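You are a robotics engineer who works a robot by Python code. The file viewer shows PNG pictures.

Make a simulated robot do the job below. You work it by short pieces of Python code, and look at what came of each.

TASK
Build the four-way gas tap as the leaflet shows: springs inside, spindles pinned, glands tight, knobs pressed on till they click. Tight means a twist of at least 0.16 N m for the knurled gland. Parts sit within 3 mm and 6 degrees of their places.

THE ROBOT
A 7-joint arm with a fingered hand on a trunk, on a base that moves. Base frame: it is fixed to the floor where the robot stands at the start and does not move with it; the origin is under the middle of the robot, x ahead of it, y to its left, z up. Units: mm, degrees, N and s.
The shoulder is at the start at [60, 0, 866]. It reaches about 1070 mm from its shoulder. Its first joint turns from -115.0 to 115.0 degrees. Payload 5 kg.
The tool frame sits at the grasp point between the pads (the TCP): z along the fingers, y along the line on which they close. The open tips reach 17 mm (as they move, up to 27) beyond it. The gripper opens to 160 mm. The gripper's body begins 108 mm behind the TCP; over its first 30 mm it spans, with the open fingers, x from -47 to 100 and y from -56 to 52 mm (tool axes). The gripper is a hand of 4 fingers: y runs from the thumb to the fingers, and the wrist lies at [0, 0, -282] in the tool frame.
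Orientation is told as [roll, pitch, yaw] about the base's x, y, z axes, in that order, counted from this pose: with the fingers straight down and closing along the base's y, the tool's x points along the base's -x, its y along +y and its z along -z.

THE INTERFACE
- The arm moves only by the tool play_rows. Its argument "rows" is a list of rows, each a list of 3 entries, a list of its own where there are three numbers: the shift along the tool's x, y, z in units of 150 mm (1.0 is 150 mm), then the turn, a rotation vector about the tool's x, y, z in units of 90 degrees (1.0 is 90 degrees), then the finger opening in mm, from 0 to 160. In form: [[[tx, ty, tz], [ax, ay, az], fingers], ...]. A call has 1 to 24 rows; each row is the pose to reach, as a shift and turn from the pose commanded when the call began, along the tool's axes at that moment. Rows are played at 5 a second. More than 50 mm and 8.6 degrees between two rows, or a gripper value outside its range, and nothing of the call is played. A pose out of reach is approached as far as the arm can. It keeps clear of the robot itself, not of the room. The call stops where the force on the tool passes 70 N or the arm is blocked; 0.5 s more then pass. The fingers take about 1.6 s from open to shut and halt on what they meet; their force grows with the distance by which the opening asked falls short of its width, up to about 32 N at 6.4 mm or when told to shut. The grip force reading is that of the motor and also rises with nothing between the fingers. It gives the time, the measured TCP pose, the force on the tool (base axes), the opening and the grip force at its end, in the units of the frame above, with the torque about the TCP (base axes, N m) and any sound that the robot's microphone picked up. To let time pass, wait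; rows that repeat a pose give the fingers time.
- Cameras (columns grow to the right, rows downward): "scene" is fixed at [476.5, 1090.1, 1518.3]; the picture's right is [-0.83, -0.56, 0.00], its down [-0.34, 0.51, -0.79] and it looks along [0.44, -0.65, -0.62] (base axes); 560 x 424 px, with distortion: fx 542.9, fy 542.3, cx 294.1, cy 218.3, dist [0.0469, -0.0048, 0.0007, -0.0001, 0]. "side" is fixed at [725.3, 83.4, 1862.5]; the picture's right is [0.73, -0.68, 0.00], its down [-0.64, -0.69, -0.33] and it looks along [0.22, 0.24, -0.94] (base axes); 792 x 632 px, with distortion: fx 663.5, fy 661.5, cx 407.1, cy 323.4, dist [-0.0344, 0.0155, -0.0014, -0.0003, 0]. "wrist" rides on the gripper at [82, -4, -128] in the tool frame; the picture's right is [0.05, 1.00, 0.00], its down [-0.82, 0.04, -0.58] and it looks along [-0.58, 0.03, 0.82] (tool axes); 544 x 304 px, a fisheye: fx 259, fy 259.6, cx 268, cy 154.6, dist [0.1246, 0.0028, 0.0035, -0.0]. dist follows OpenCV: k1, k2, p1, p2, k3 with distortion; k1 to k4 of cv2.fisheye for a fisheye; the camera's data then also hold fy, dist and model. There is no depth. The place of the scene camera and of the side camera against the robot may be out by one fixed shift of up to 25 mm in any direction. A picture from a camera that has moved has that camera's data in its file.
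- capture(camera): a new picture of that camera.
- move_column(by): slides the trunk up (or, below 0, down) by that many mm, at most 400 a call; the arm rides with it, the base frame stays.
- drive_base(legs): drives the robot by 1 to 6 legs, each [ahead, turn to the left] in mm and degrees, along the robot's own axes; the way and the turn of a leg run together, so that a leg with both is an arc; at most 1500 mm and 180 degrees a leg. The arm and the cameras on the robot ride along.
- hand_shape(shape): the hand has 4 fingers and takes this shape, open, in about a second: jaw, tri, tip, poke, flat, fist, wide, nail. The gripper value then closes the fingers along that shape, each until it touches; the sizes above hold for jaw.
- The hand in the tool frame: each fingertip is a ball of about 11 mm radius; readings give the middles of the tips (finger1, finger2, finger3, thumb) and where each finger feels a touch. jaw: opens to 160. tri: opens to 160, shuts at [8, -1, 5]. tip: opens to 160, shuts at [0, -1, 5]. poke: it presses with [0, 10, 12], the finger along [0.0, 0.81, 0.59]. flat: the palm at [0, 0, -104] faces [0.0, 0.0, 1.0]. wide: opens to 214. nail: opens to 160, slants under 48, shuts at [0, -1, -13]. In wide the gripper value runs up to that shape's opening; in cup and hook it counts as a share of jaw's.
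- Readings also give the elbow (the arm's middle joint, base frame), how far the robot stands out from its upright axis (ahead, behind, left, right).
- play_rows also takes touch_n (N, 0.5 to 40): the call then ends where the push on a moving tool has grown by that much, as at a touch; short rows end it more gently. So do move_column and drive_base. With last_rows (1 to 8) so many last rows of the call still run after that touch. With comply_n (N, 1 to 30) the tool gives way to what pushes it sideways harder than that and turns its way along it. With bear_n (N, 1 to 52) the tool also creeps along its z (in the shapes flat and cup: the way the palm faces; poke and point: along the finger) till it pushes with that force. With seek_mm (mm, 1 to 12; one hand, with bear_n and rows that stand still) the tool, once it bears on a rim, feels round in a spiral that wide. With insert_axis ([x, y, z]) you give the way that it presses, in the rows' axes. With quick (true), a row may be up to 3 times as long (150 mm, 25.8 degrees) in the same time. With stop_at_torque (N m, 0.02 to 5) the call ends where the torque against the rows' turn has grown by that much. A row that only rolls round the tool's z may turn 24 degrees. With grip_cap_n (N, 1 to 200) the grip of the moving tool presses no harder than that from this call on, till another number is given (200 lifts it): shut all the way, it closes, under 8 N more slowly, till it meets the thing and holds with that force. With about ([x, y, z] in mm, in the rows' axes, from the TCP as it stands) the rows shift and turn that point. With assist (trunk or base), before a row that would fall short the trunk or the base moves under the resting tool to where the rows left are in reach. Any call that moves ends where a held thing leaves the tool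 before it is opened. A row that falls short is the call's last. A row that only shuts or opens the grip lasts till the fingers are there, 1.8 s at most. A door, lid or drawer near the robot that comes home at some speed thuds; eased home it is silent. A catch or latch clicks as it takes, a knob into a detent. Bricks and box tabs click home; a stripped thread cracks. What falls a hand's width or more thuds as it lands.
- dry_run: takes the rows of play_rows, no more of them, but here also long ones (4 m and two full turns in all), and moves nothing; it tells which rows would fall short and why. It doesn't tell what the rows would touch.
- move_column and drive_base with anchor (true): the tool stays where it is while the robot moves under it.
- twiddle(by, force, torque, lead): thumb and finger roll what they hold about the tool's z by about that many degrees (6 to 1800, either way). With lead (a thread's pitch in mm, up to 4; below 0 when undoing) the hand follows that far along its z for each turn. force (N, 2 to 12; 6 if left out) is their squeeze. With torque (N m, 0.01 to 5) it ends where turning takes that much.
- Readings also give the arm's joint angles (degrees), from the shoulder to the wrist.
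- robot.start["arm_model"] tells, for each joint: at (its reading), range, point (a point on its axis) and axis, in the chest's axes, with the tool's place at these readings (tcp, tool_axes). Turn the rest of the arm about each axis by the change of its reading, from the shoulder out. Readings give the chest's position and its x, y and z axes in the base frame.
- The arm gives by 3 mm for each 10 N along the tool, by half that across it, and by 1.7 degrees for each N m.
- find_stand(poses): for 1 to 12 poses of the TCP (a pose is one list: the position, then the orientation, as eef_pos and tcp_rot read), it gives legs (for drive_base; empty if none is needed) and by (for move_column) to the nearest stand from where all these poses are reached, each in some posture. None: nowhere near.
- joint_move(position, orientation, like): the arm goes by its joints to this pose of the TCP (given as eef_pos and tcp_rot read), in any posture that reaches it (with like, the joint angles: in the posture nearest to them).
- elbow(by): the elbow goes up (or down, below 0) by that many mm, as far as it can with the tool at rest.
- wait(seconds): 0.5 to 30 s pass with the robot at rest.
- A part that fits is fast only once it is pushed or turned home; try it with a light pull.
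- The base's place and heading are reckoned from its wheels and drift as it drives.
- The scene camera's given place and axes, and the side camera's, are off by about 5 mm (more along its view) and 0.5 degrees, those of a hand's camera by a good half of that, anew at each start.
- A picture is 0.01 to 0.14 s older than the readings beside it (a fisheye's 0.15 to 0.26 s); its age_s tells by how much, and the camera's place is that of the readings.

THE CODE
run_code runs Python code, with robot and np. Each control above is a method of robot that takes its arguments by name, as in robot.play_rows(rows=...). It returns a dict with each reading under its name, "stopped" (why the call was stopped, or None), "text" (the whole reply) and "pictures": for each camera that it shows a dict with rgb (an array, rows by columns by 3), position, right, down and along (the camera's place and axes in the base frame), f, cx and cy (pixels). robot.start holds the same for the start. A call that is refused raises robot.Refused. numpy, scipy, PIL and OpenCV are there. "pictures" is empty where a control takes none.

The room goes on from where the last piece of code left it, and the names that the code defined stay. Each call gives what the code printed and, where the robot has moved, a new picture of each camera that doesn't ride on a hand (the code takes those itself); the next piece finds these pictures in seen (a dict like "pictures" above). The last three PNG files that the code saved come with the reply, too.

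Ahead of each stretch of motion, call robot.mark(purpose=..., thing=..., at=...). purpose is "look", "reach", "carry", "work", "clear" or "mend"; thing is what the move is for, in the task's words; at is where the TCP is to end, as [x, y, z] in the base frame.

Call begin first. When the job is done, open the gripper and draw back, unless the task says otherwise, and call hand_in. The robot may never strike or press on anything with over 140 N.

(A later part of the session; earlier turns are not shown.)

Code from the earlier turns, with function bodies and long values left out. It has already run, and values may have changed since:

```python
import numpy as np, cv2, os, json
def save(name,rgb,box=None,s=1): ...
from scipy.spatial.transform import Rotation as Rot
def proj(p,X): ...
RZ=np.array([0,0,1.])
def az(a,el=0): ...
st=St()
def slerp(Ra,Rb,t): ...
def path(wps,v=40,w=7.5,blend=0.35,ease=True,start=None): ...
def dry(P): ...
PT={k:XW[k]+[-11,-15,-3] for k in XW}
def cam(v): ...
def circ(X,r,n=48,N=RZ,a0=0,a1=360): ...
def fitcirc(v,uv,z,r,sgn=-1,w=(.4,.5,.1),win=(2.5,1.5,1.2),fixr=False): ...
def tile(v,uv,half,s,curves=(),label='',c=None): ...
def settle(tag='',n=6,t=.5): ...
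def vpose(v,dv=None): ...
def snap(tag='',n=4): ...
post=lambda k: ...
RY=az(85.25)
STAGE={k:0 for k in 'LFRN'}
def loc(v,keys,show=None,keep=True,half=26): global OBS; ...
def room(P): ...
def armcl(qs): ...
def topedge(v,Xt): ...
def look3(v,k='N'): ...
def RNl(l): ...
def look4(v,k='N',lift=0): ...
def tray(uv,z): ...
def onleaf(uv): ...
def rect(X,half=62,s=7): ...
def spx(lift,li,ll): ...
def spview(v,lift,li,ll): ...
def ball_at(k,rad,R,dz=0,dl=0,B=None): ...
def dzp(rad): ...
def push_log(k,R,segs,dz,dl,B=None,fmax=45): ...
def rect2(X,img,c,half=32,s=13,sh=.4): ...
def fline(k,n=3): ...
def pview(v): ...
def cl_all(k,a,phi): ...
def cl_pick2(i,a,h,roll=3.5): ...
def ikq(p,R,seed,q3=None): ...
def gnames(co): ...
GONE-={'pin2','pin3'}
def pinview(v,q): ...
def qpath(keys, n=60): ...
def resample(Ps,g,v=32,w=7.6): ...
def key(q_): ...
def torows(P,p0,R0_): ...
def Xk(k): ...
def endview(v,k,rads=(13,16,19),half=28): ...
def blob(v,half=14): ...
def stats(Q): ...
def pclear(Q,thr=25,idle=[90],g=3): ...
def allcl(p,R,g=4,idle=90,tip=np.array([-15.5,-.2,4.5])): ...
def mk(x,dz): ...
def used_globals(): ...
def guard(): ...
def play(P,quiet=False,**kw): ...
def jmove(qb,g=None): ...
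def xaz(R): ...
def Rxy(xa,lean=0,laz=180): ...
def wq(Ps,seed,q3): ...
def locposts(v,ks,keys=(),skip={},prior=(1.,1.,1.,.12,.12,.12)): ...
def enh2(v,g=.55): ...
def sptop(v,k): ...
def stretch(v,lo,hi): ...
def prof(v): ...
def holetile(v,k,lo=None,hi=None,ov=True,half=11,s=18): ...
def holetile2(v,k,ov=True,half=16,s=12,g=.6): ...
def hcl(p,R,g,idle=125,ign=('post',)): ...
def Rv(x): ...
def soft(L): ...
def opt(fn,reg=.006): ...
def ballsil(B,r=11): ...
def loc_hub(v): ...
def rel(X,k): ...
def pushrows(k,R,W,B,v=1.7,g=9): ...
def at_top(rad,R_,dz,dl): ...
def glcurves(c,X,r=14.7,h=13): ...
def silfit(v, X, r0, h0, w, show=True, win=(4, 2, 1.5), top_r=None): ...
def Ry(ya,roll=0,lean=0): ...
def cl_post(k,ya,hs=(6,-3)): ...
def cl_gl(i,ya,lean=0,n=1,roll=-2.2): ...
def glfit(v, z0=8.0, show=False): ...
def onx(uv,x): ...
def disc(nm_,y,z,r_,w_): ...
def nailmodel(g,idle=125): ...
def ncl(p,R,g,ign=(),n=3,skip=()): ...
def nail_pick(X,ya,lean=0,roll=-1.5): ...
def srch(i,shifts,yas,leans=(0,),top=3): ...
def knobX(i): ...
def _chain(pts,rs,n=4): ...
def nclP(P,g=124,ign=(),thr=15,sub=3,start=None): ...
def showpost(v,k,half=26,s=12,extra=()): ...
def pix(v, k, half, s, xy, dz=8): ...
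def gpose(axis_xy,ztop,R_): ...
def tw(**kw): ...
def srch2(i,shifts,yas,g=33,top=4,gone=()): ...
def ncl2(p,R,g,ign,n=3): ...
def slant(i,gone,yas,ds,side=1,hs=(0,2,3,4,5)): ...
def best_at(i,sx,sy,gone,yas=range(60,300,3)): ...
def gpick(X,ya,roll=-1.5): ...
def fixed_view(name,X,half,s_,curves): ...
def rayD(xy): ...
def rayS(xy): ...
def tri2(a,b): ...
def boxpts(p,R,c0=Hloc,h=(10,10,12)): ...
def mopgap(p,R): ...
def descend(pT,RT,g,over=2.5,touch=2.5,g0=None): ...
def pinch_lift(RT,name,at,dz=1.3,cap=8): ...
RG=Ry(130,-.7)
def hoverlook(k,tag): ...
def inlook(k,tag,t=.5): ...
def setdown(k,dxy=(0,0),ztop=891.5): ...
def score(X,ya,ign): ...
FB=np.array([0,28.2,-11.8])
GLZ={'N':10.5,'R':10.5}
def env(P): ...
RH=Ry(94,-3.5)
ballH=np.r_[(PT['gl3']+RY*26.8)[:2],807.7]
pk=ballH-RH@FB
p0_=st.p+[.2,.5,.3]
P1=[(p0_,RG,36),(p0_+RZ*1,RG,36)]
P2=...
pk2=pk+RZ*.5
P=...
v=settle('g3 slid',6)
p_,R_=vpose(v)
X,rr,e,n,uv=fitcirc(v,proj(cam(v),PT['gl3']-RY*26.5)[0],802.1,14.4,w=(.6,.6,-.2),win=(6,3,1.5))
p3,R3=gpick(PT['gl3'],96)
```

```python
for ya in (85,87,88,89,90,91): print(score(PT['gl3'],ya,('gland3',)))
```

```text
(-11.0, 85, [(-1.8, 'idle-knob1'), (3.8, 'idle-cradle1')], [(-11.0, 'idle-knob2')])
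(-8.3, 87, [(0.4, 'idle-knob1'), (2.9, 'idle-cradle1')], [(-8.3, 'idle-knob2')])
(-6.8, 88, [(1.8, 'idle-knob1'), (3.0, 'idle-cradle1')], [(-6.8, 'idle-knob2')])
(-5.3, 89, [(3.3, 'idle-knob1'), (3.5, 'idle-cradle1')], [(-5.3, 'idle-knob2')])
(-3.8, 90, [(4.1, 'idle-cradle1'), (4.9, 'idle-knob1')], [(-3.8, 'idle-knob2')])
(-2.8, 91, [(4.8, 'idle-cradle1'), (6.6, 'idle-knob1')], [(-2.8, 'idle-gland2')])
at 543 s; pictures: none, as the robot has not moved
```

```python
robot.mark(purpose='reach',thing='gland 3',at=p3.tolist())
st.p=st.p+[.2,.5,.6]; st.R=Rot.from_rotvec(np.radians([.2,0,0])).as_matrix()@st.R
p3,R3=gpick(PT['gl3'],91); p0_=st.p.copy()
P=[(np.r_[p0_[:2]+(p3-p0_)[:2]*.6,p0_[2]],slerp(st.R,R3,.5),35),(np.r_[p3[:2],p0_[2]-1],R3,35)]+[(p3+RZ*z,R3,35) for z in(3.5,2,.5,-1,-2.5)]
r=play(P,touch_n=2.5)
def downlook(tag):
    v=snap(tag,6); x,u,t=glfit(v,z0=-13.4); print(np.round(x,3),u); t.save('t.png'); save('w.png',v['rgb'],s=2)
    X,rr,e,n,uv=fitcirc(v,u,802.1,14.4,w=(.6,.6,-.2)); p_,R_=vpose(v); print('gland in tool',R_.T@(X-p_),rr,n); return v
v=downlook('g3 down')
```

```text
[resync] [-0.89  0.59  2.26]
clock: 544.5 | eef_pos: [1043.5, 28.6, 788.5] | tcp_rot: [1.2, -0.2, 0.7] | force: [-0.6, 0.5, 1.1] | moment: [-0.04, 0.01, -0.02] | grip_width: 34.9 | finger_force: 0.1 | fingertips: [[29.6, 122.1, -12.0], [-0.5, 28.1, -11.6], [-29.9, 124.7, -14.8], [-0.1, -29.5, -15.3]] | touch: [-, -, -, [-0.8, -30.1, -2.3]] | joint angles: [4.7, 70.6, -46.8, 70.1, -106.8, -72.4, 47.8] | joints allow a turn about the tool's z of: [120.0, -240.0] | stopped in row 7: the force on the tool changed by as much as was asked; the commanded pose now lies on the row's line, as far along as the tool got
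[  0.43  -1.26 -13.53   0.01  -0.02] [259.65 153.88]
gland in tool [  0.55  -1.3  -13.71] 14.395141680873259 48
at 545 s; pictures: scene, side, t.png, w.png
```

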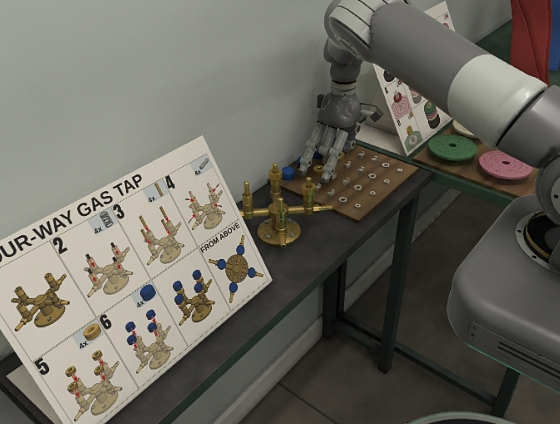

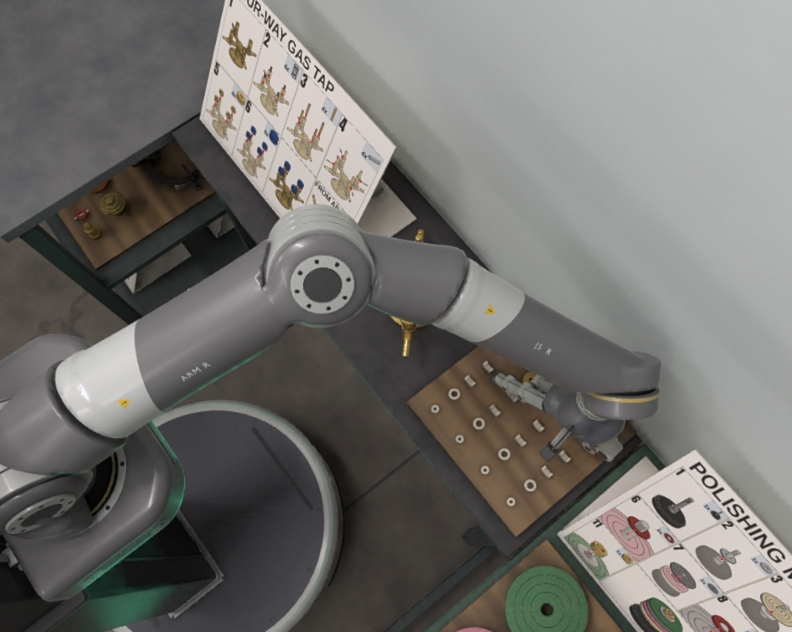

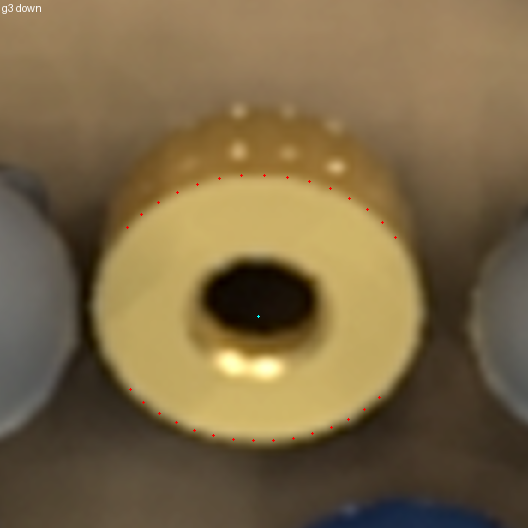

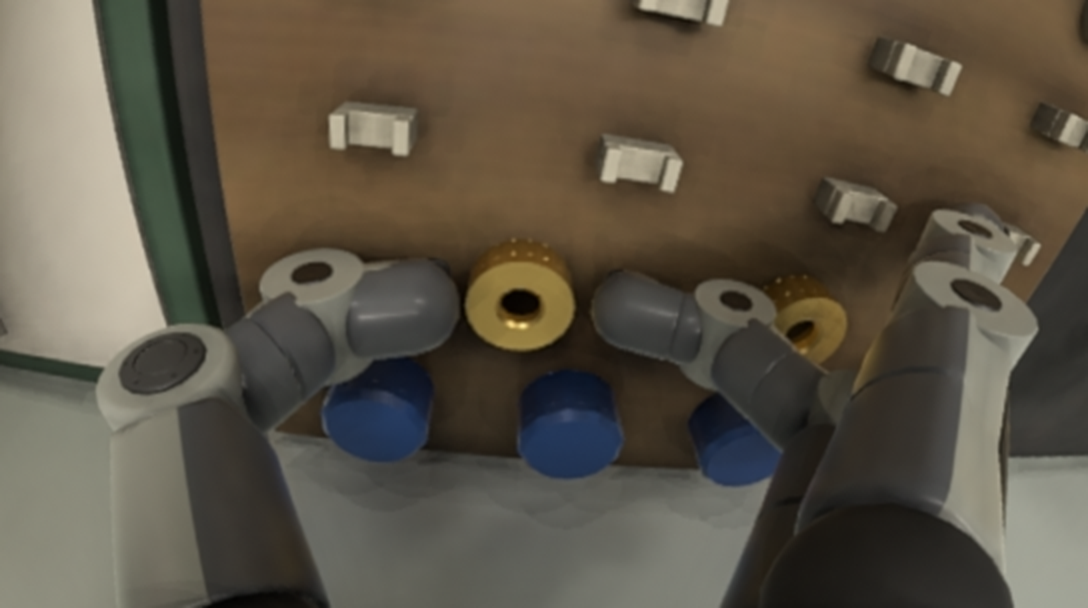

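```python
GONE.add('gland3')
GT=np.array([0.3,-1.9,-13.0]); RG=Ry(220,-.7); pH=gpose(post('F'),914.5+42+12.5,RG)
p0_=st.p.copy(); yv=az(91)
PL=[(p0_+RZ*3,st.R,0),(p0_+RZ*9+yv*4,st.R,0),(p0_+RZ*19+yv*9,st.R,0)]
def carryF(start):
    return path([(p0_+RZ*75+yv*22+[-12,0,0],Ry(104,-1),0),(np.array([1005,170,950]),Ry(165,-.7),0),(np.array([1025,310,958]),Ry(208,-.7),0),(pH,RG,0)],v=32,w=7.5,start=start)
P=carryF(PL[-1]); nclP(P,g=124,start=PL[-1],thr=20)
QQ=wq(P,st.r['joint angles'],st.r['joint angles'][2]); print(np.round(QQ[[0,len(P)//2,-1]]),armcl(QQ),len(P)); print(dry(PL+P))
```

```text
ncl: [('idle-cradle2', (2.0, 0)), ('idle-gland2', (6.8, 0)), ('idle-board', (9.2, 0)), ('idle-knob2', (12.6, 0)), ('idle-knob1', (14.0, 0)), ('idle-table', (14.8, 0)), ('idle-cradle1', (15.4, 0)), ('jointT-knob4', (18.0, 0)), ('box-wall', (18.2, 0))]
[[   3.   66.  -47.   74. -109.  -73.   45.]
 [ -15.   42.  -47.   95. -126.  -69.  -16.]
 [ -36.   41.  -47.   95. -128.  -69.  -47.]] {} 20
every row is in reach
fingertips at the last pose, as now bent (base frame): [[978.0, 281.0, 971.0], [1030.0, 365.0, 970.0], [937.0, 325.0, 975.0], [1075.0, 402.0, 972.0]]
at 545 s; pictures: scene, side
```

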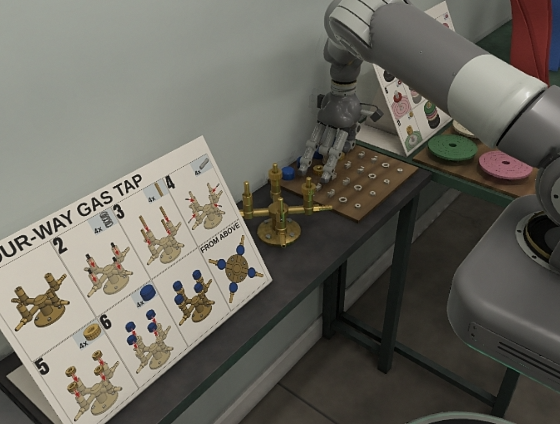

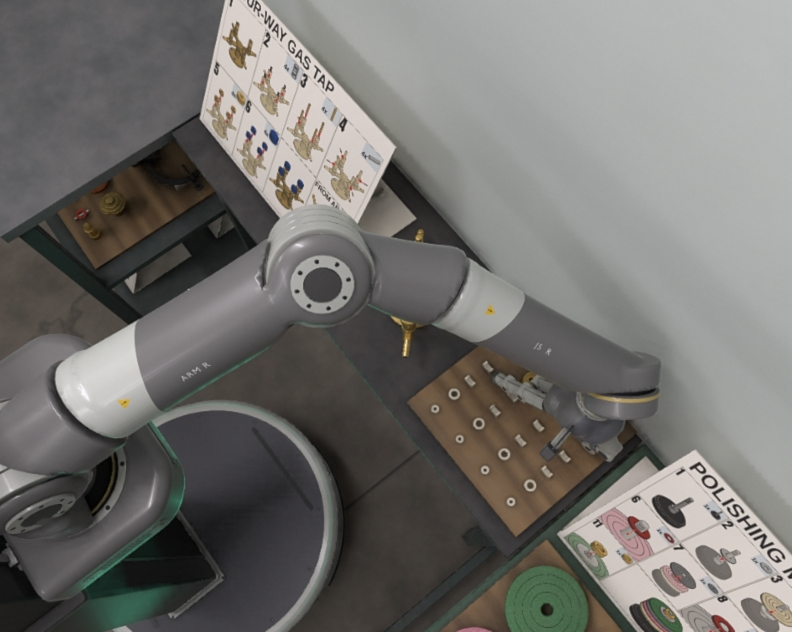

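```python
def shut_check(dz=1.3,cap=8):
    p0=st.p.copy(); r=play([(p0-RZ*dz,st.R,st.g),(p0-RZ*dz,st.R,0),(p0-RZ*dz,st.R,0)],grip_cap_n=cap)
    v=snap('shut',5); x,u,t=glfit(v,z0=-13); print(np.round(x,3),u); t.save('t0.png')
    return 22<r['grip_width']<25.5 and abs(u[0]-259)<2.5 and 152.6<u[1]<155.5
ok=shut_check()
if ok:
    robot.mark(purpose='carry',thing='gland 3',at=gpose(post('F'),894,RG).tolist())
    r=play(PL+P)
    v=hoverlook('F','gF hover')
```

```text
err [0.8 1.7 2. ] 0.83
clock: 546.2 | eef_pos: [1044.3, 30.3, 789.2] | tcp_rot: [2.0, -0.2, 0.9] | force: [-1.3, 2.8, 4.8] | mean force: [-0.31, 0.57, 2.42] | moment: [0.56, 0.01, 0.0] | grip_width: 23.9 | finger_force: 8.3 | fingertips: [[30.2, 112.9, -6.3], [-0.1, 20.5, -12.0], [-30.4, 114.0, -6.5], [0.3, -26.4, -14.6]] | touch: [[30.9, 112.9, 3.3], [0.1, 14.0, -12.9], [-30.0, 113.0, 2.6], [0.1, -15.8, -12.7]] | joint angles: [5.1, 70.6, -46.5, 69.7, -106.6, -73.0, 48.0] | joints allow a turn about the tool's z of: [120.0, -240.0]
[  0.17  -1.95 -13.72   0.    -0.01] [258.32 154.42]
err [ 2.4  -1.02  1.28] 0.52
clock: 551.3 | eef_pos: [1053.5, 382.6, 957.3] | tcp_rot: [0.6, -0.5, 130.1] | force: [-0.2, -0.5, 0.1] | moment: [0.02, 0.0, 0.01] | grip_width: 23.6 | finger_force: 8.0 | fingertips: [[29.7, 93.8, 4.2], [-0.1, 20.5, -12.0], [-30.0, 95.6, 4.6], [0.3, -26.4, -14.6]] | touch: [-, [0.3, 12.8, -12.2], -, [-0.6, -16.2, -12.7]] | joint angles: [-31.4, 38.6, -40.2, 95.0, -133.2, -67.8, -44.2] | joints allow a turn about the tool's z of: [220.0, -140.0]
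gland [  0.52  -1.6  -13.53   0.02   0.  ] [259.01 153.71]
true-cmd [ 2.29 -0.77  2.26] [0.42 0.27 0.05] axis-post [ 2.35 -0.87 87.32]
at 552 s; pictures: scene, side, t0.png, w.png, t.png
```

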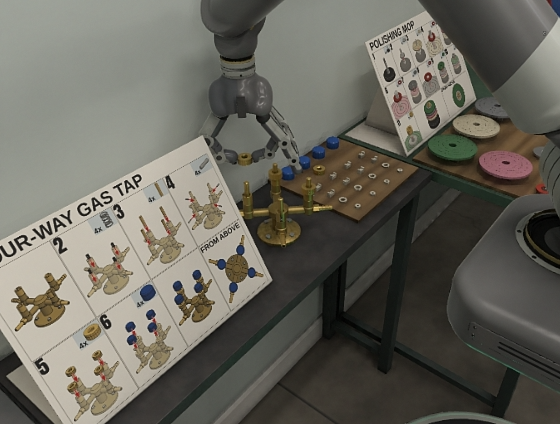

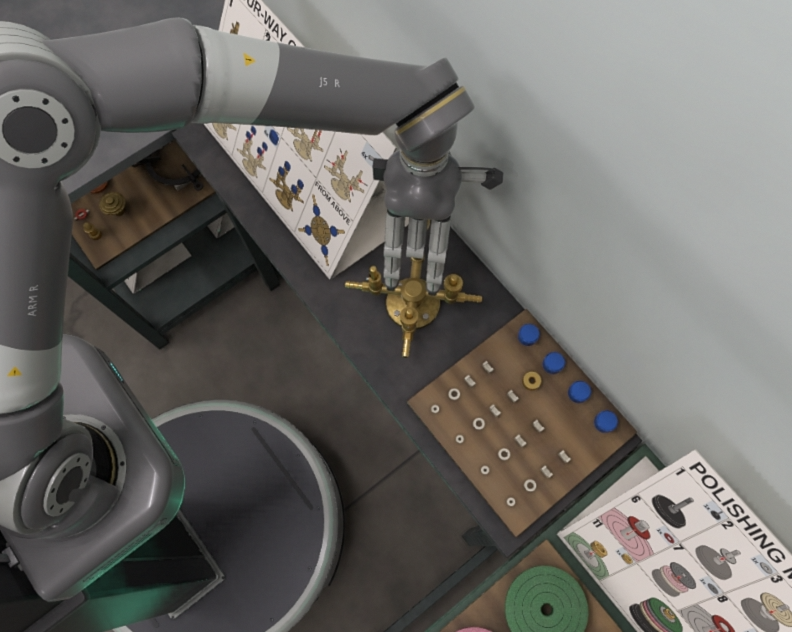

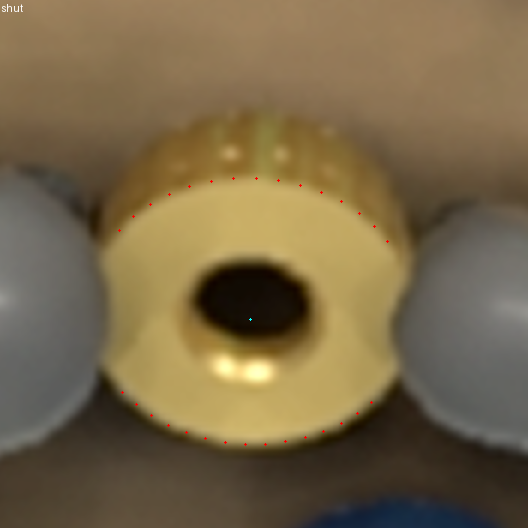

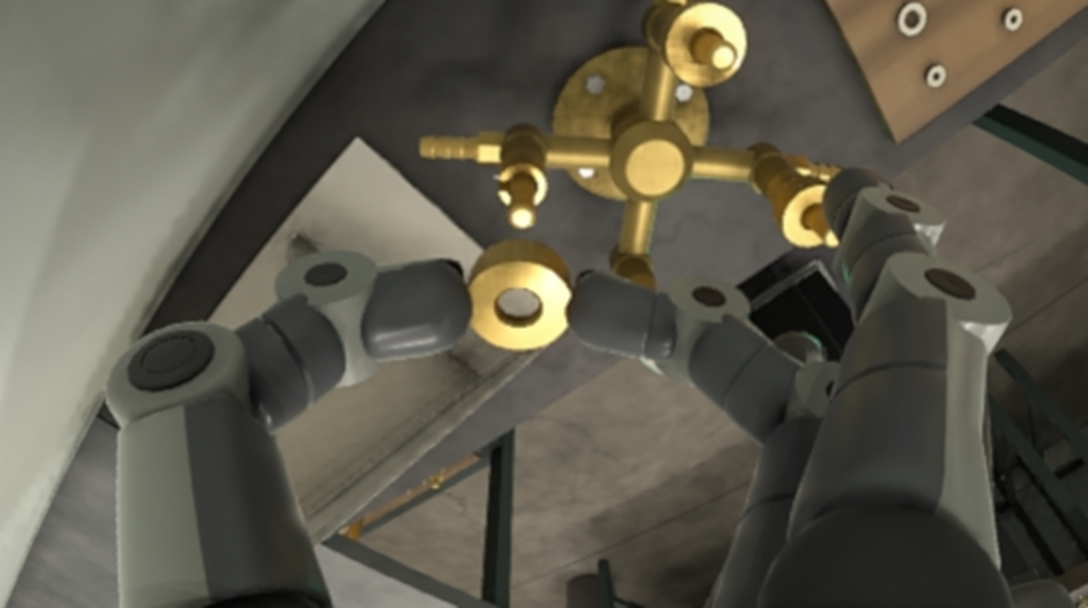

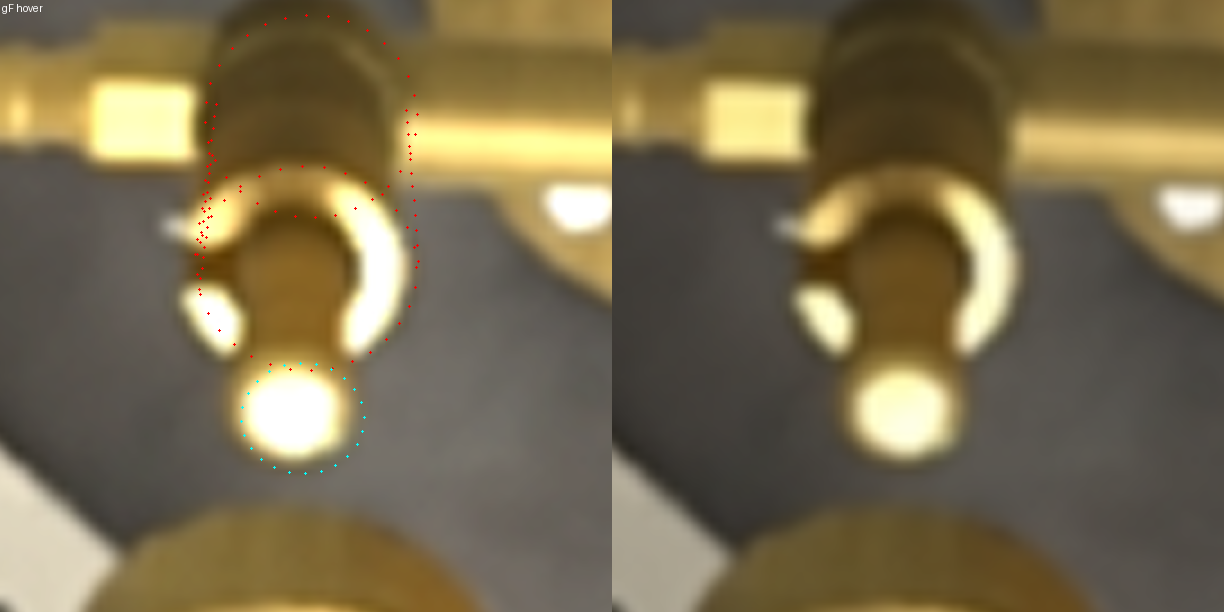

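```python
GT=np.array([0.3,-1.6,-13.1])
st.p=st.p+[1.5,-0.7,1.8]; st.R=Rot.from_rotvec(np.radians([.3,.2,0])).as_matrix()@st.R
P=path([(gpose(post('F'),914.5+8,RG),RG,0)],v=14); nclP(P,g=124,ign=('postF',))
r=play(P)
v=inlook('F','gF in')
```

```text
ncl: [('idle-postN', (14.7, 4))]
err [-0.13 -0.31 -1.02] 0.17
clock: 553.3 | eef_pos: [1051.2, 383.5, 908.4] | tcp_rot: [0.6, -0.1, 130.1] | force: [0.0, 0.3, 0.1] | moment: [0.0, 0.02, 0.0] | grip_width: 23.6 | finger_force: 8.6 | fingertips: [[29.7, 93.8, 4.2], [-0.1, 20.5, -12.0], [-30.0, 95.6, 4.6], [0.3, -26.4, -14.6]] | touch: [-, [0.4, 12.7, -12.1], -, [0.2, -16.2, -12.8]] | joint angles: [-30.8, 42.3, -38.6, 97.1, -132.1, -61.4, -48.2] | joints allow a turn about the tool's z of: [230.0, -140.0]
true-cmd [-0.51  0.22  0.32] [0.1  0.01 0.06] axis-post [-0.51  0.2  38.88]
at 554 s; pictures: scene, side, t.png
```

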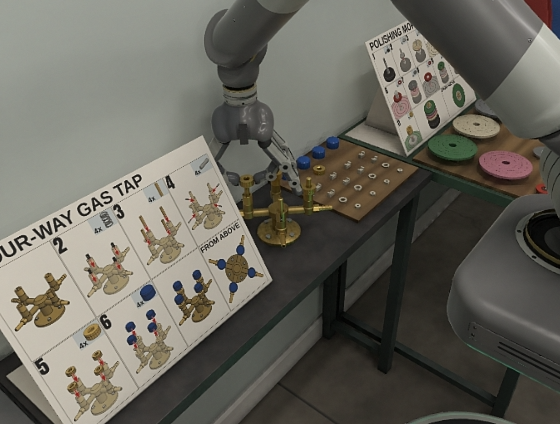

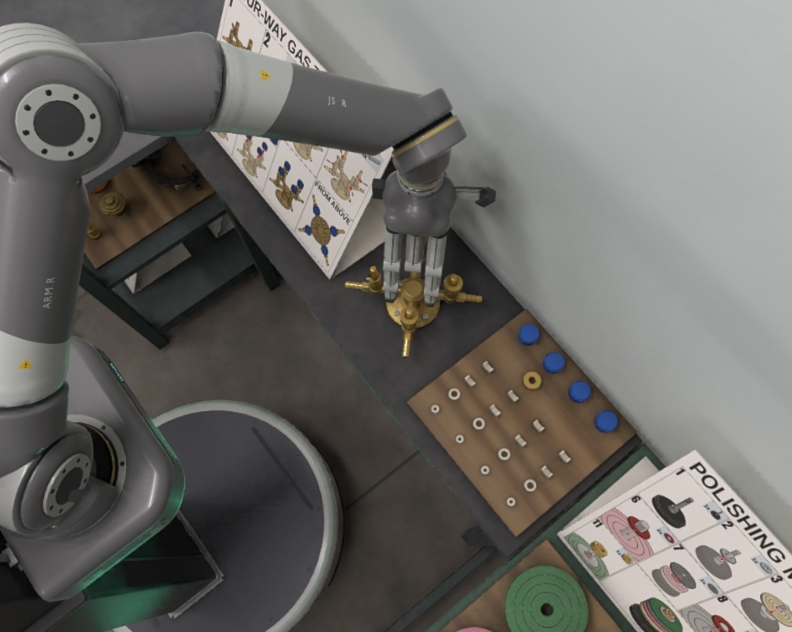

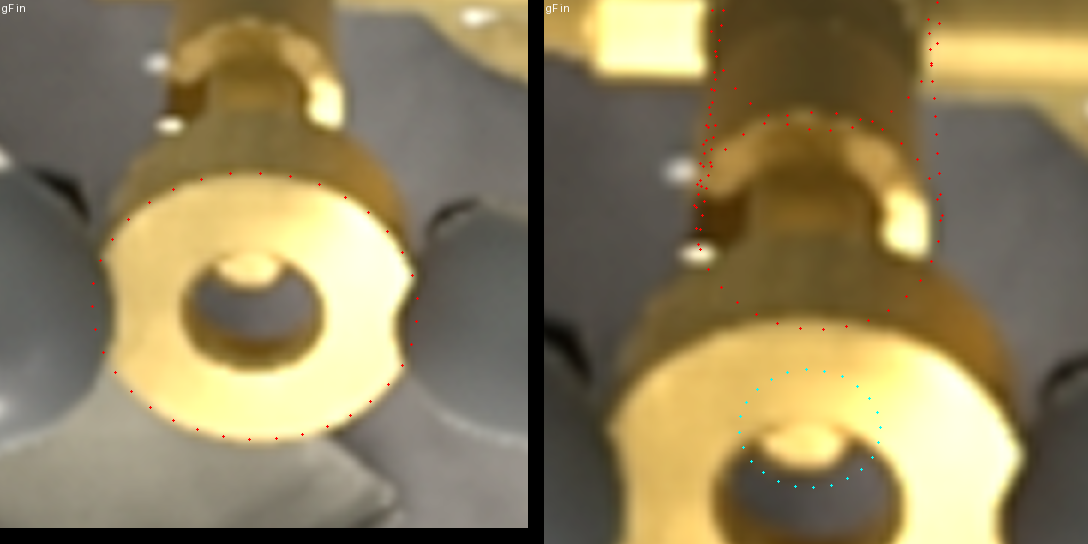

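```python
r=setdown('F',(1.1,-.4))
v=inlook('F','gF on',t=0); save('w.png',v['rgb'],s=2)
```

```text
[resync] [-1.33 -0.01  3.08]
clock: 556.6 | eef_pos: [1051.1, 383.4, 881.5] | tcp_rot: [0.6, -0.1, 130.1] | force: [-0.1, 0.3, 1.0] | moment: [0.02, -0.02, 0.0] | grip_width: 23.9 | finger_force: 7.8 | fingertips: [[29.7, 93.8, 4.2], [-0.1, 20.5, -12.0], [-30.0, 95.6, 4.6], [0.3, -26.4, -14.6]] | touch: [-, [-0.5, 12.6, -11.0], -, [0.0, -15.7, -12.5]] | joint angles: [-29.8, 45.0, -37.3, 97.2, -131.1, -58.4, -50.4] | joints allow a turn about the tool's z of: [230.0, -140.0] | stopped in row 11: the force on the tool changed by as much as was asked; the commanded pose now lies on the row's line, as far along as the tool got
true-cmd [ 0.1  -0.16  0.34] [-0.12  0.02 -0.01] axis-post [-0.12 -0.58 10.99]
at 557 s; pictures: scene, side, t.png, w.png
```

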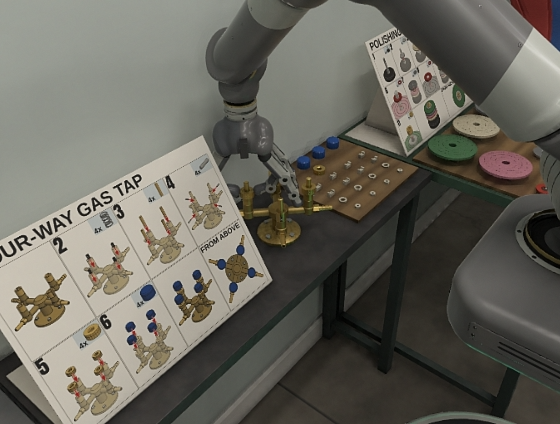

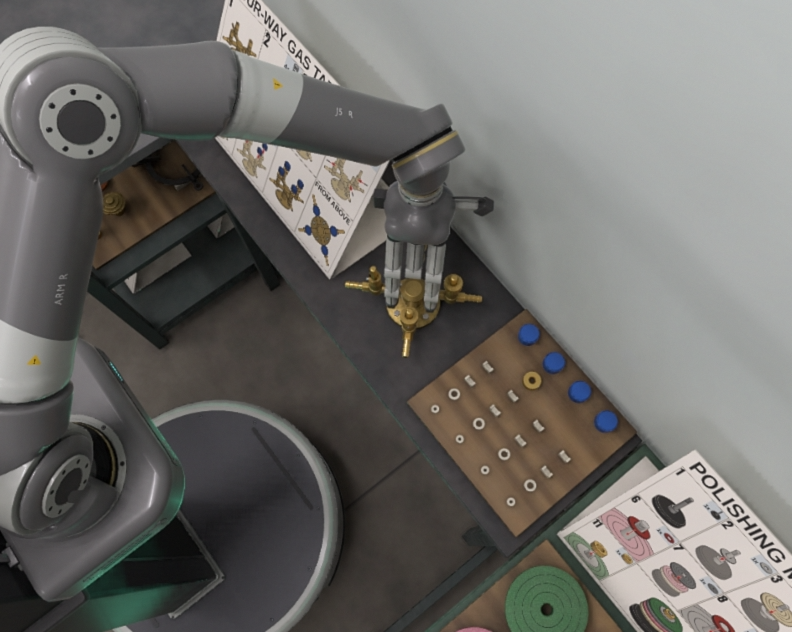

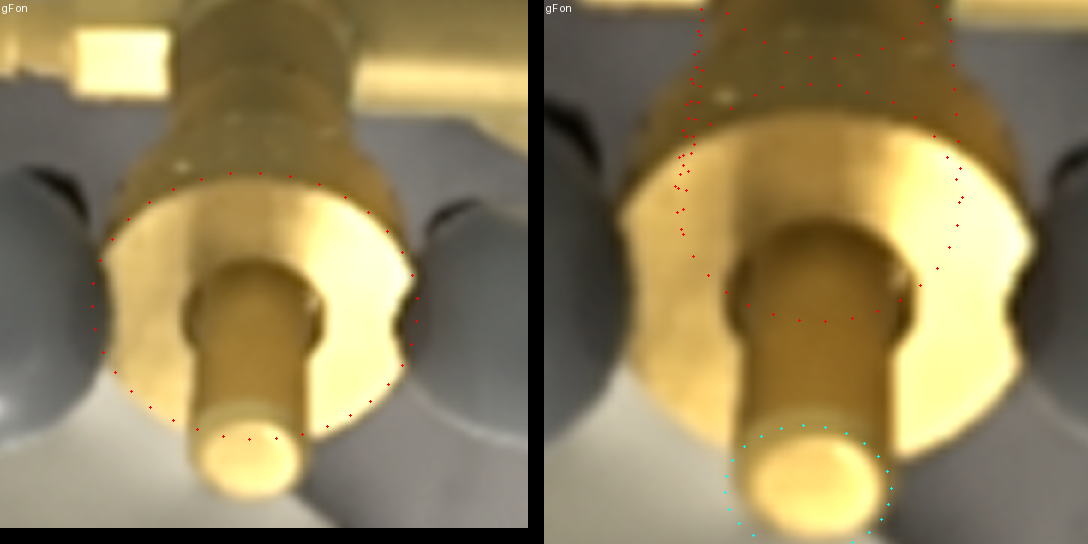

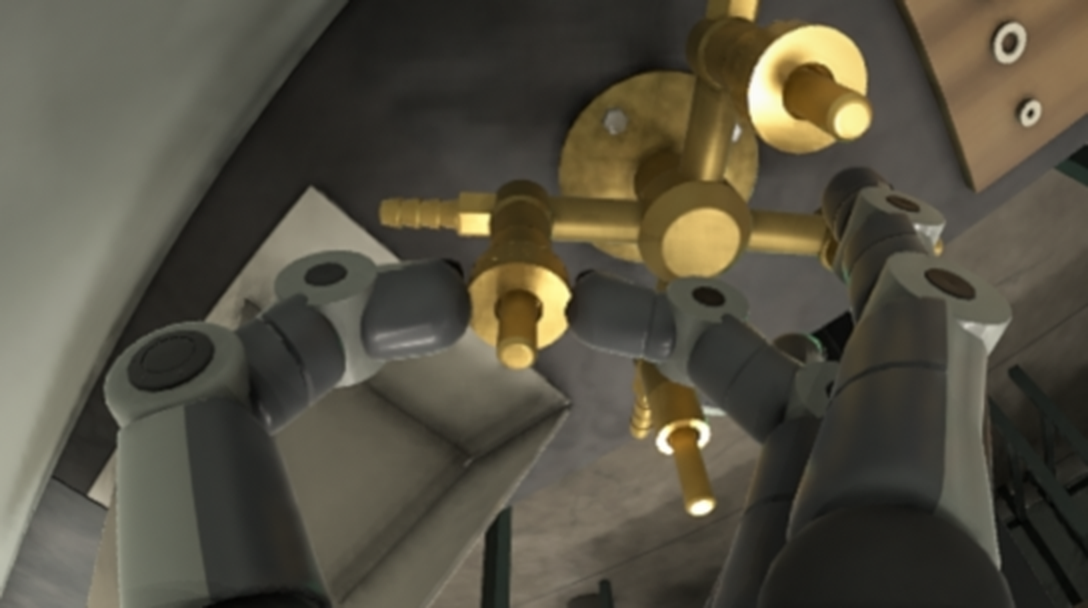

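```python
STAGE['F']=2; GLZ['F']=11
for ya in (80,84,88,92,96,100): print(score(PT['gl2'],ya,('gland2',)))
p2,R2=gpick(PT['gl2'],88)
p0_=st.p.copy(); R0_=RG.copy(); st.R=Rot.from_rotvec(np.radians([0,0,0])).as_matrix()@st.R
P1=[(p0_,R0_,36),(p0_+RZ*1,R0_,36)]
P2=path([(p0_+RZ*62,R0_,36),(np.array([1022,300,950]),Ry(195,-1),35),(np.array([1015,170,925]),Ry(128,-1.5),35),(p2+[-5,0,80],R2,35),(p2+[0,0,25],R2,35)],v=40,w=7.8,start=P1[-1])
nclP(P1+P2,g=33,ign=('postF',),thr=20); QQ=wq(P2,st.r['joint angles'],st.r['joint angles'][2]); print(np.round(QQ[[0,-1]]),armcl(QQ),len(P2))
```

```text
(-1.8, 80, [(14.2, 'jointF-knob1'), (17.6, 'box-wall')], [(-1.8, 'idle-knob1')])
(2.8, 84, [(16.8, 'box-wall'), (18.4, 'jointF-knob1')], [(2.8, 'idle-knob1')])
(7.9, 88, [(15.3, 'jointT-knob3'), (16.2, 'box-wall')], [(7.9, 'idle-knob1')])
(10.9, 92, [(10.9, 'jointT-knob3'), (15.9, 'box-wall')], [(10.9, 'jointT-knob3')])
(6.7, 96, [(6.7, 'jointT-knob3'), (14.2, 'jointF-cradle1')], [(6.7, 'jointT-knob3')])
(2.7, 100, [(2.7, 'jointT-knob3'), (10.4, 'jointF-cradle1')], [(2.7, 'jointT-knob3')])
ncl: [('idle-postN', (4.6, 0)), ('idle-nozR', (12.3, 23)), ('idle-postR', (14.9, 19)), ('box-wall', (16.2, 23)), ('tipT-gland2', (16.8, 23))]
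[[ -30.   43.  -37.   97. -133.  -60.  -48.]
 [  -0.   60.  -37.   81. -121.  -64.   56.]] {'wall': 58.5} 22
at 557 s; pictures: none, as the robot has not moved
```

```python
p2,R2=gpick(PT['gl2'],90)
P2=path([(p0_+RZ*62,R0_,36),(np.array([1022,300,952]),Ry(195,-1),35),(np.array([1018,160,935]),Ry(128,-1.5),35),(p2+[-4,-2,85],R2,35),(p2+[0,0,25],R2,35)],v=40,w=7.8,start=P1[-1])
nclP(P1+P2,g=33,ign=('postF',),thr=20)
robot.mark(purpose='clear',thing='gland 3',at=(p0_+RZ*60).tolist()); r=play(P1)
robot.mark(purpose='reach',thing='gland 2',at=p2.tolist()); r=play(P2)
v=settle('g2 hover',6); save('w.png',v['rgb'],s=2); p_,R_=vpose(v)
X,rr,e,n,uv=fitcirc(v,proj(cam(v),PT['gl2'])[0],802.1,14.4,w=(.6,.6,-.2),win=(6,3,1.5)); print('gland',X-PT['gl2'],rr,n,e,'true-cmd',p_-st.p,np.degrees(Rot.from_matrix(R_@st.R.T).as_rotvec())); tile(v,uv,40,6,[circ(X,rr,32)]).save('t.png')
```

```text
ncl: [('idle-postN', (4.6, 0)), ('idle-nozR', (10.3, 23)), ('box-wall', (16.0, 23)), ('tipT-gland2', (16.8, 23)), ('jointT-knob3', (18.9, 23))]
err [ 1.2 -1.6 -0.7] 0.17
clock: 557.4 | eef_pos: [1052.3, 381.8, 881.8] | tcp_rot: [0.6, -0.1, 130.1] | force: [-0.7, 0.1, -0.2] | moment: [-0.02, 0.05, -0.02] | grip_width: 29.8 | finger_force: 0.0 | fingertips: [[29.7, 93.8, 4.2], [0.4, 25.5, -11.5], [-30.0, 95.6, 4.6], [-0.3, -29.9, -13.7]] | joint angles: [-29.8, 44.9, -37.3, 97.2, -131.1, -58.5, -50.4] | joints allow a turn about the tool's z of: [230.0, -140.0]
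err [1.03 0.17 1.16] 0.37
clock: 562.3 | eef_pos: [1051.2, 112.3, 814.9] | tcp_rot: [1.2, 0.1, 0.2] | force: [-0.2, -0.7, 0.1] | moment: [0.01, 0.01, -0.01] | grip_width: 35.9 | finger_force: 0.1 | fingertips: [[30.1, 123.8, -15.7], [-0.3, 27.7, -11.9], [-30.1, 123.8, -15.7], [0.0, -31.8, -14.3]] | joint angles: [-6.6, 65.3, -49.3, 80.9, -106.3, -70.3, 50.2] | joints allow a turn about the tool's z of: [120.0, -240.0]
gland [0.62 0.1  0.01] 14.570648377710107 48 0.0983245740068952 true-cmd [ 0.07 -0.41  1.54] [-0.35 -0.04  0.07]
at 563 s; pictures: scene, side, w.png, t.png
```

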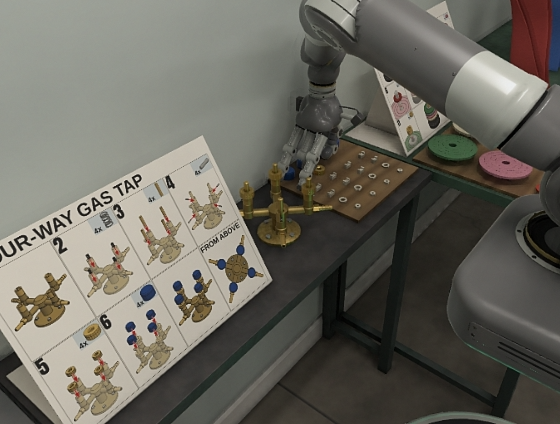

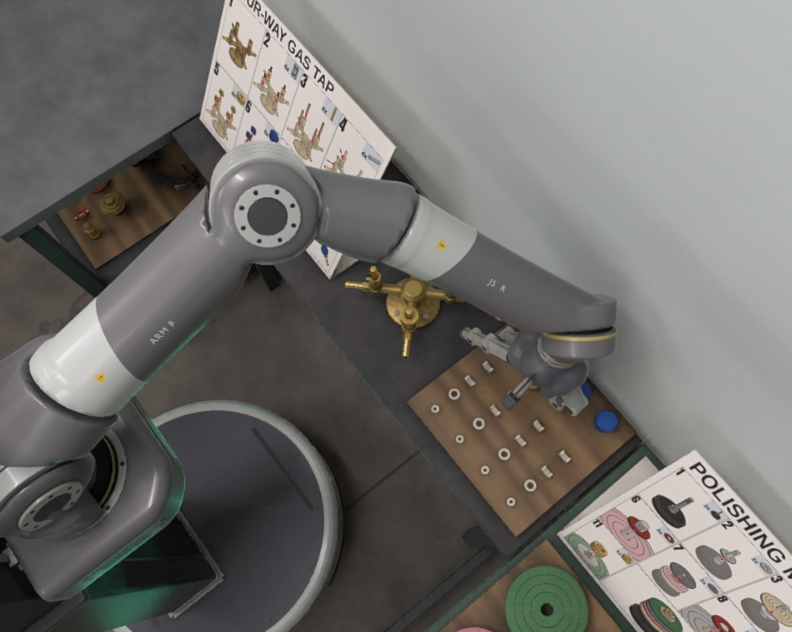

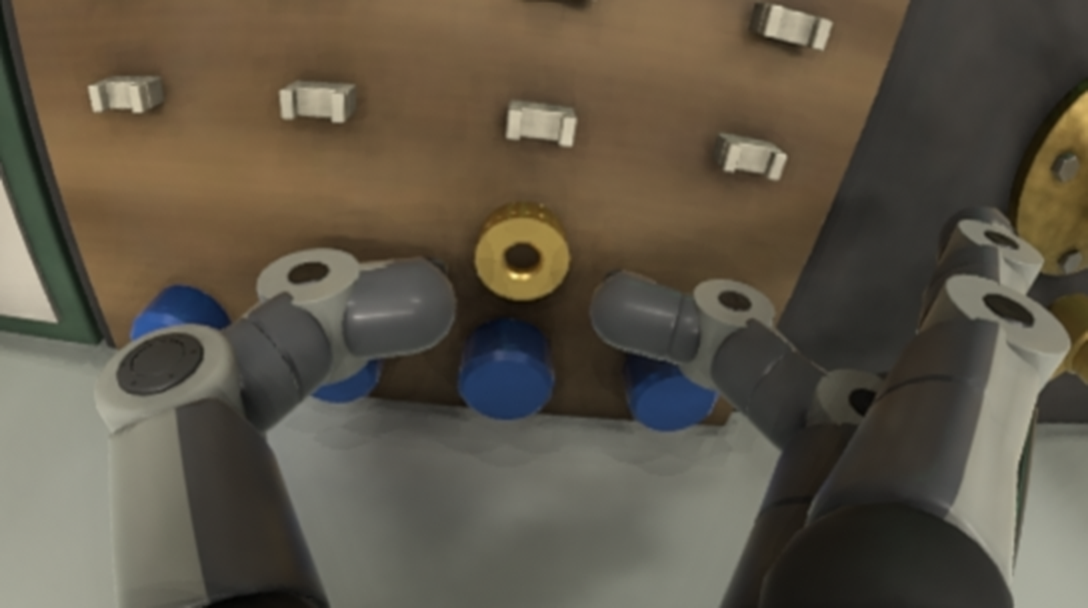

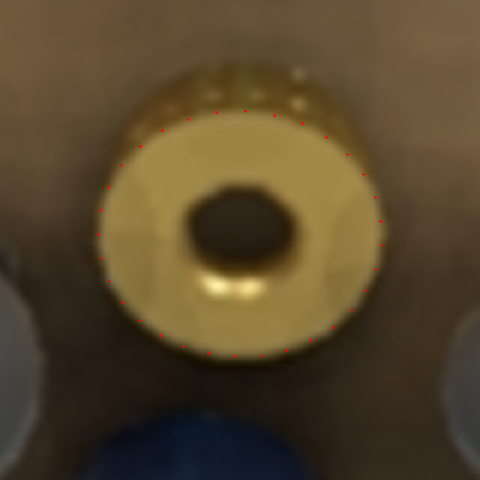

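```python
st.p=st.p+[-.2,-.3,1.0]
r=descend(p2,R2,35)
v=downlook('g2 down')
GONE.add('gland2'); GT=np.array([0.3,-1.7,-13.1]); RG=Ry(128,-.7); pH=gpose(post('L'),914.5+42+12.5,RG)
p0_=st.p.copy()
PL=[(p0_+RZ*3,st.R,0),(p0_+RZ*10,st.R,0)]
P=path([(p0_+[-4,-4,125],Ry(95,-1),0),(np.array([1020,180,962]),Ry(108,-.7),0),(pH,RG,0)],v=32,w=7.5,start=PL[-1]); nclP(P,g=124,start=PL[-1],thr=20)
QQ=wq(P,st.r['joint angles'],st.r['joint angles'][2]); print(np.round(QQ[[0,len(P)//2,-1]]),armcl(QQ),len(P))
```

```text
[resync] [ 0.53 -1.23  3.06]
clock: 565.4 | eef_pos: [1050.7, 110.9, 789.3] | tcp_rot: [1.1, 0.0, 0.2] | force: [0.4, -0.4, 1.1] | moment: [-0.07, -0.02, 0.0] | grip_width: 35.9 | finger_force: 0.0 | fingertips: [[30.1, 123.8, -15.7], [-0.3, 27.7, -11.9], [-30.1, 123.8, -15.7], [0.0, -31.8, -14.3]] | touch: [-, -, -, [-0.2, -30.7, -2.4]] | joint angles: [-6.0, 67.5, -48.4, 80.3, -105.4, -68.3, 49.0] | joints allow a turn about the tool's z of: [120.0, -240.0] | stopped in row 10: the force on the tool changed by as much as was asked; the commanded pose now lies on the row's line, as far along as the tool got
[  0.81  -0.34 -13.39   0.    -0.02] [261.41 153.21]
gland in tool [  0.53  -0.31 -12.99] 14.487804576265725 48
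ncl: [('idle-board', (1.2, 0)), ('idle-table', (6.9, 0)), ('idle-cradle1', (9.4, 0)), ('idle-nozR', (11.3, 1)), ('idle-knob1', (13.9, 0)), ('jointT-knob3', (14.9, 0)), ('box-wall', (15.6, 0))]
[[  -6.   65.  -48.   81. -108.  -70.   50.]
 [ -19.   41.  -48.   96. -126.  -70.   43.]
 [ -43.   30.  -48.  113. -135.  -59.   42.]] {'wall': 57.1} 15
at 565 s; pictures: scene, side, t.png, w.png
```

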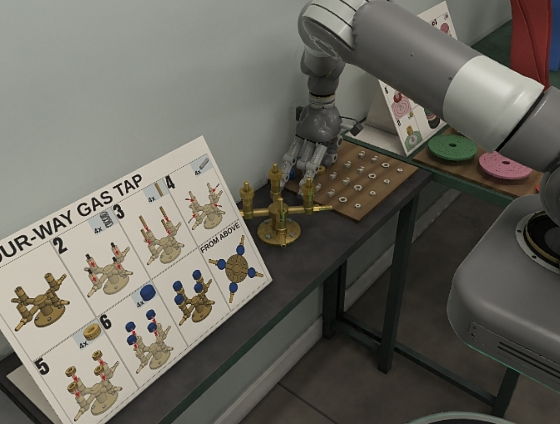

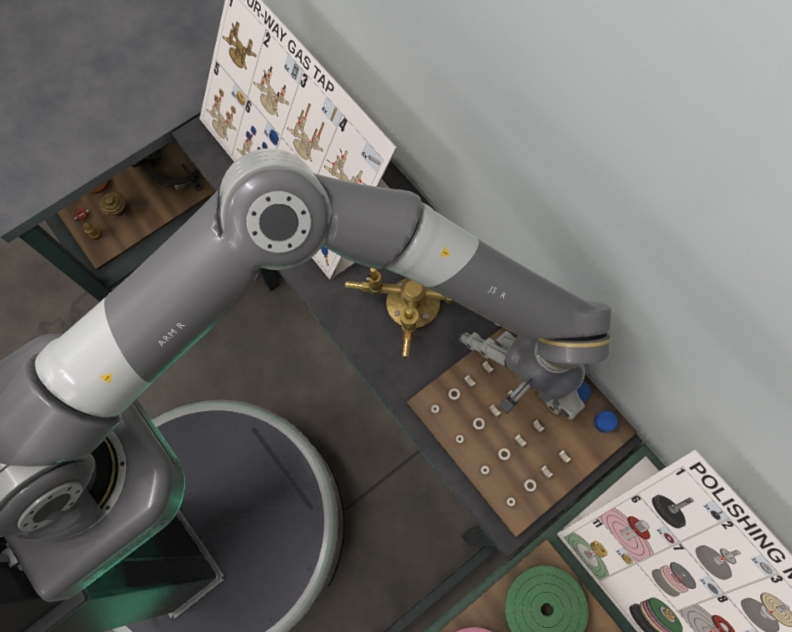

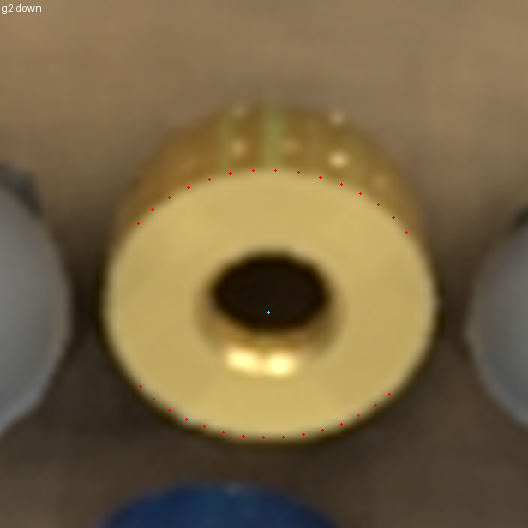

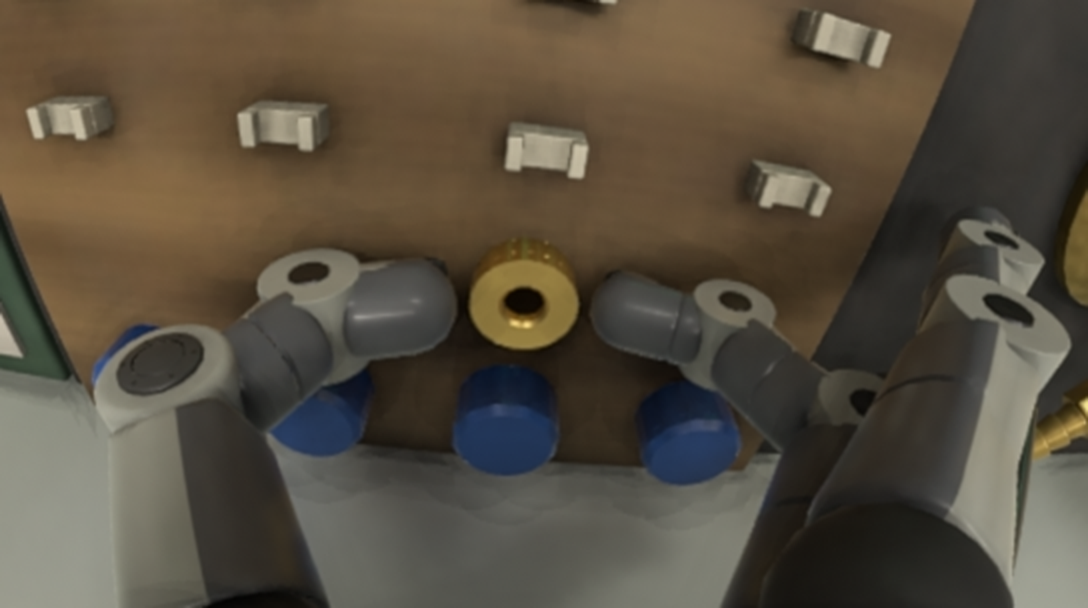

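```python
ok=shut_check(dz=1.6)
if ok:
    robot.mark(purpose='carry',thing='gland 2',at=gpose(post('L'),894,RG).tolist())
    r=play(PL+P)
    v=hoverlook('L','gL hover')
```

```text
err [-0.2  0.2  0.6] 0.0
clock: 567.1 | eef_pos: [1050.5, 111.1, 788.3] | tcp_rot: [1.1, 0.0, 0.2] | force: [0.1, 0.8, 3.4] | mean force: [0.05, -1.26, 2.62] | moment: [0.0, -0.01, -0.06] | grip_width: 24.7 | finger_force: 8.7 | fingertips: [[29.7, 111.4, -3.8], [-0.1, 22.1, -12.0], [-30.0, 109.9, -4.0], [0.2, -26.0, -14.7]] | touch: [[30.3, 103.2, 0.4], [0.9, 12.7, -11.1], -, [0.6, -18.8, -10.8]] | joint angles: [-6.0, 67.6, -48.3, 80.3, -105.4, -68.3, 49.0] | joints allow a turn about the tool's z of: [120.0, -240.0]
[  0.43  -1.8  -13.75  -0.01  -0.01] [258.62 154.08]
err [0.7  0.46 0.88] 0.61
clock: 571.0 | eef_pos: [965.2, 394.3, 956.8] | tcp_rot: [1.3, 0.0, 37.9] | force: [-0.1, -0.5, -0.3] | moment: [0.0, 0.0, -0.03] | grip_width: 23.6 | finger_force: 7.9 | fingertips: [[29.9, 98.8, 4.0], [-0.1, 22.1, -12.0], [-30.3, 95.1, 4.6], [0.5, -26.1, -13.9]] | touch: [-, [-0.6, 12.3, -11.9], -, [-0.3, -16.8, -13.4]] | joint angles: [-50.2, 35.7, -59.6, 112.6, -123.5, -64.9, 36.5] | joints allow a turn about the tool's z of: [140.0, -230.0]
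gland [  0.2   -1.63 -12.58   0.01   0.01] [259.   153.16]
true-cmd [0.72 0.69 0.4 ] [ 0.48  0.34 -0.26] axis-post [ 0.8   0.58 85.44]
at 571 s; pictures: scene, side, t0.png, w.png, t.png
```

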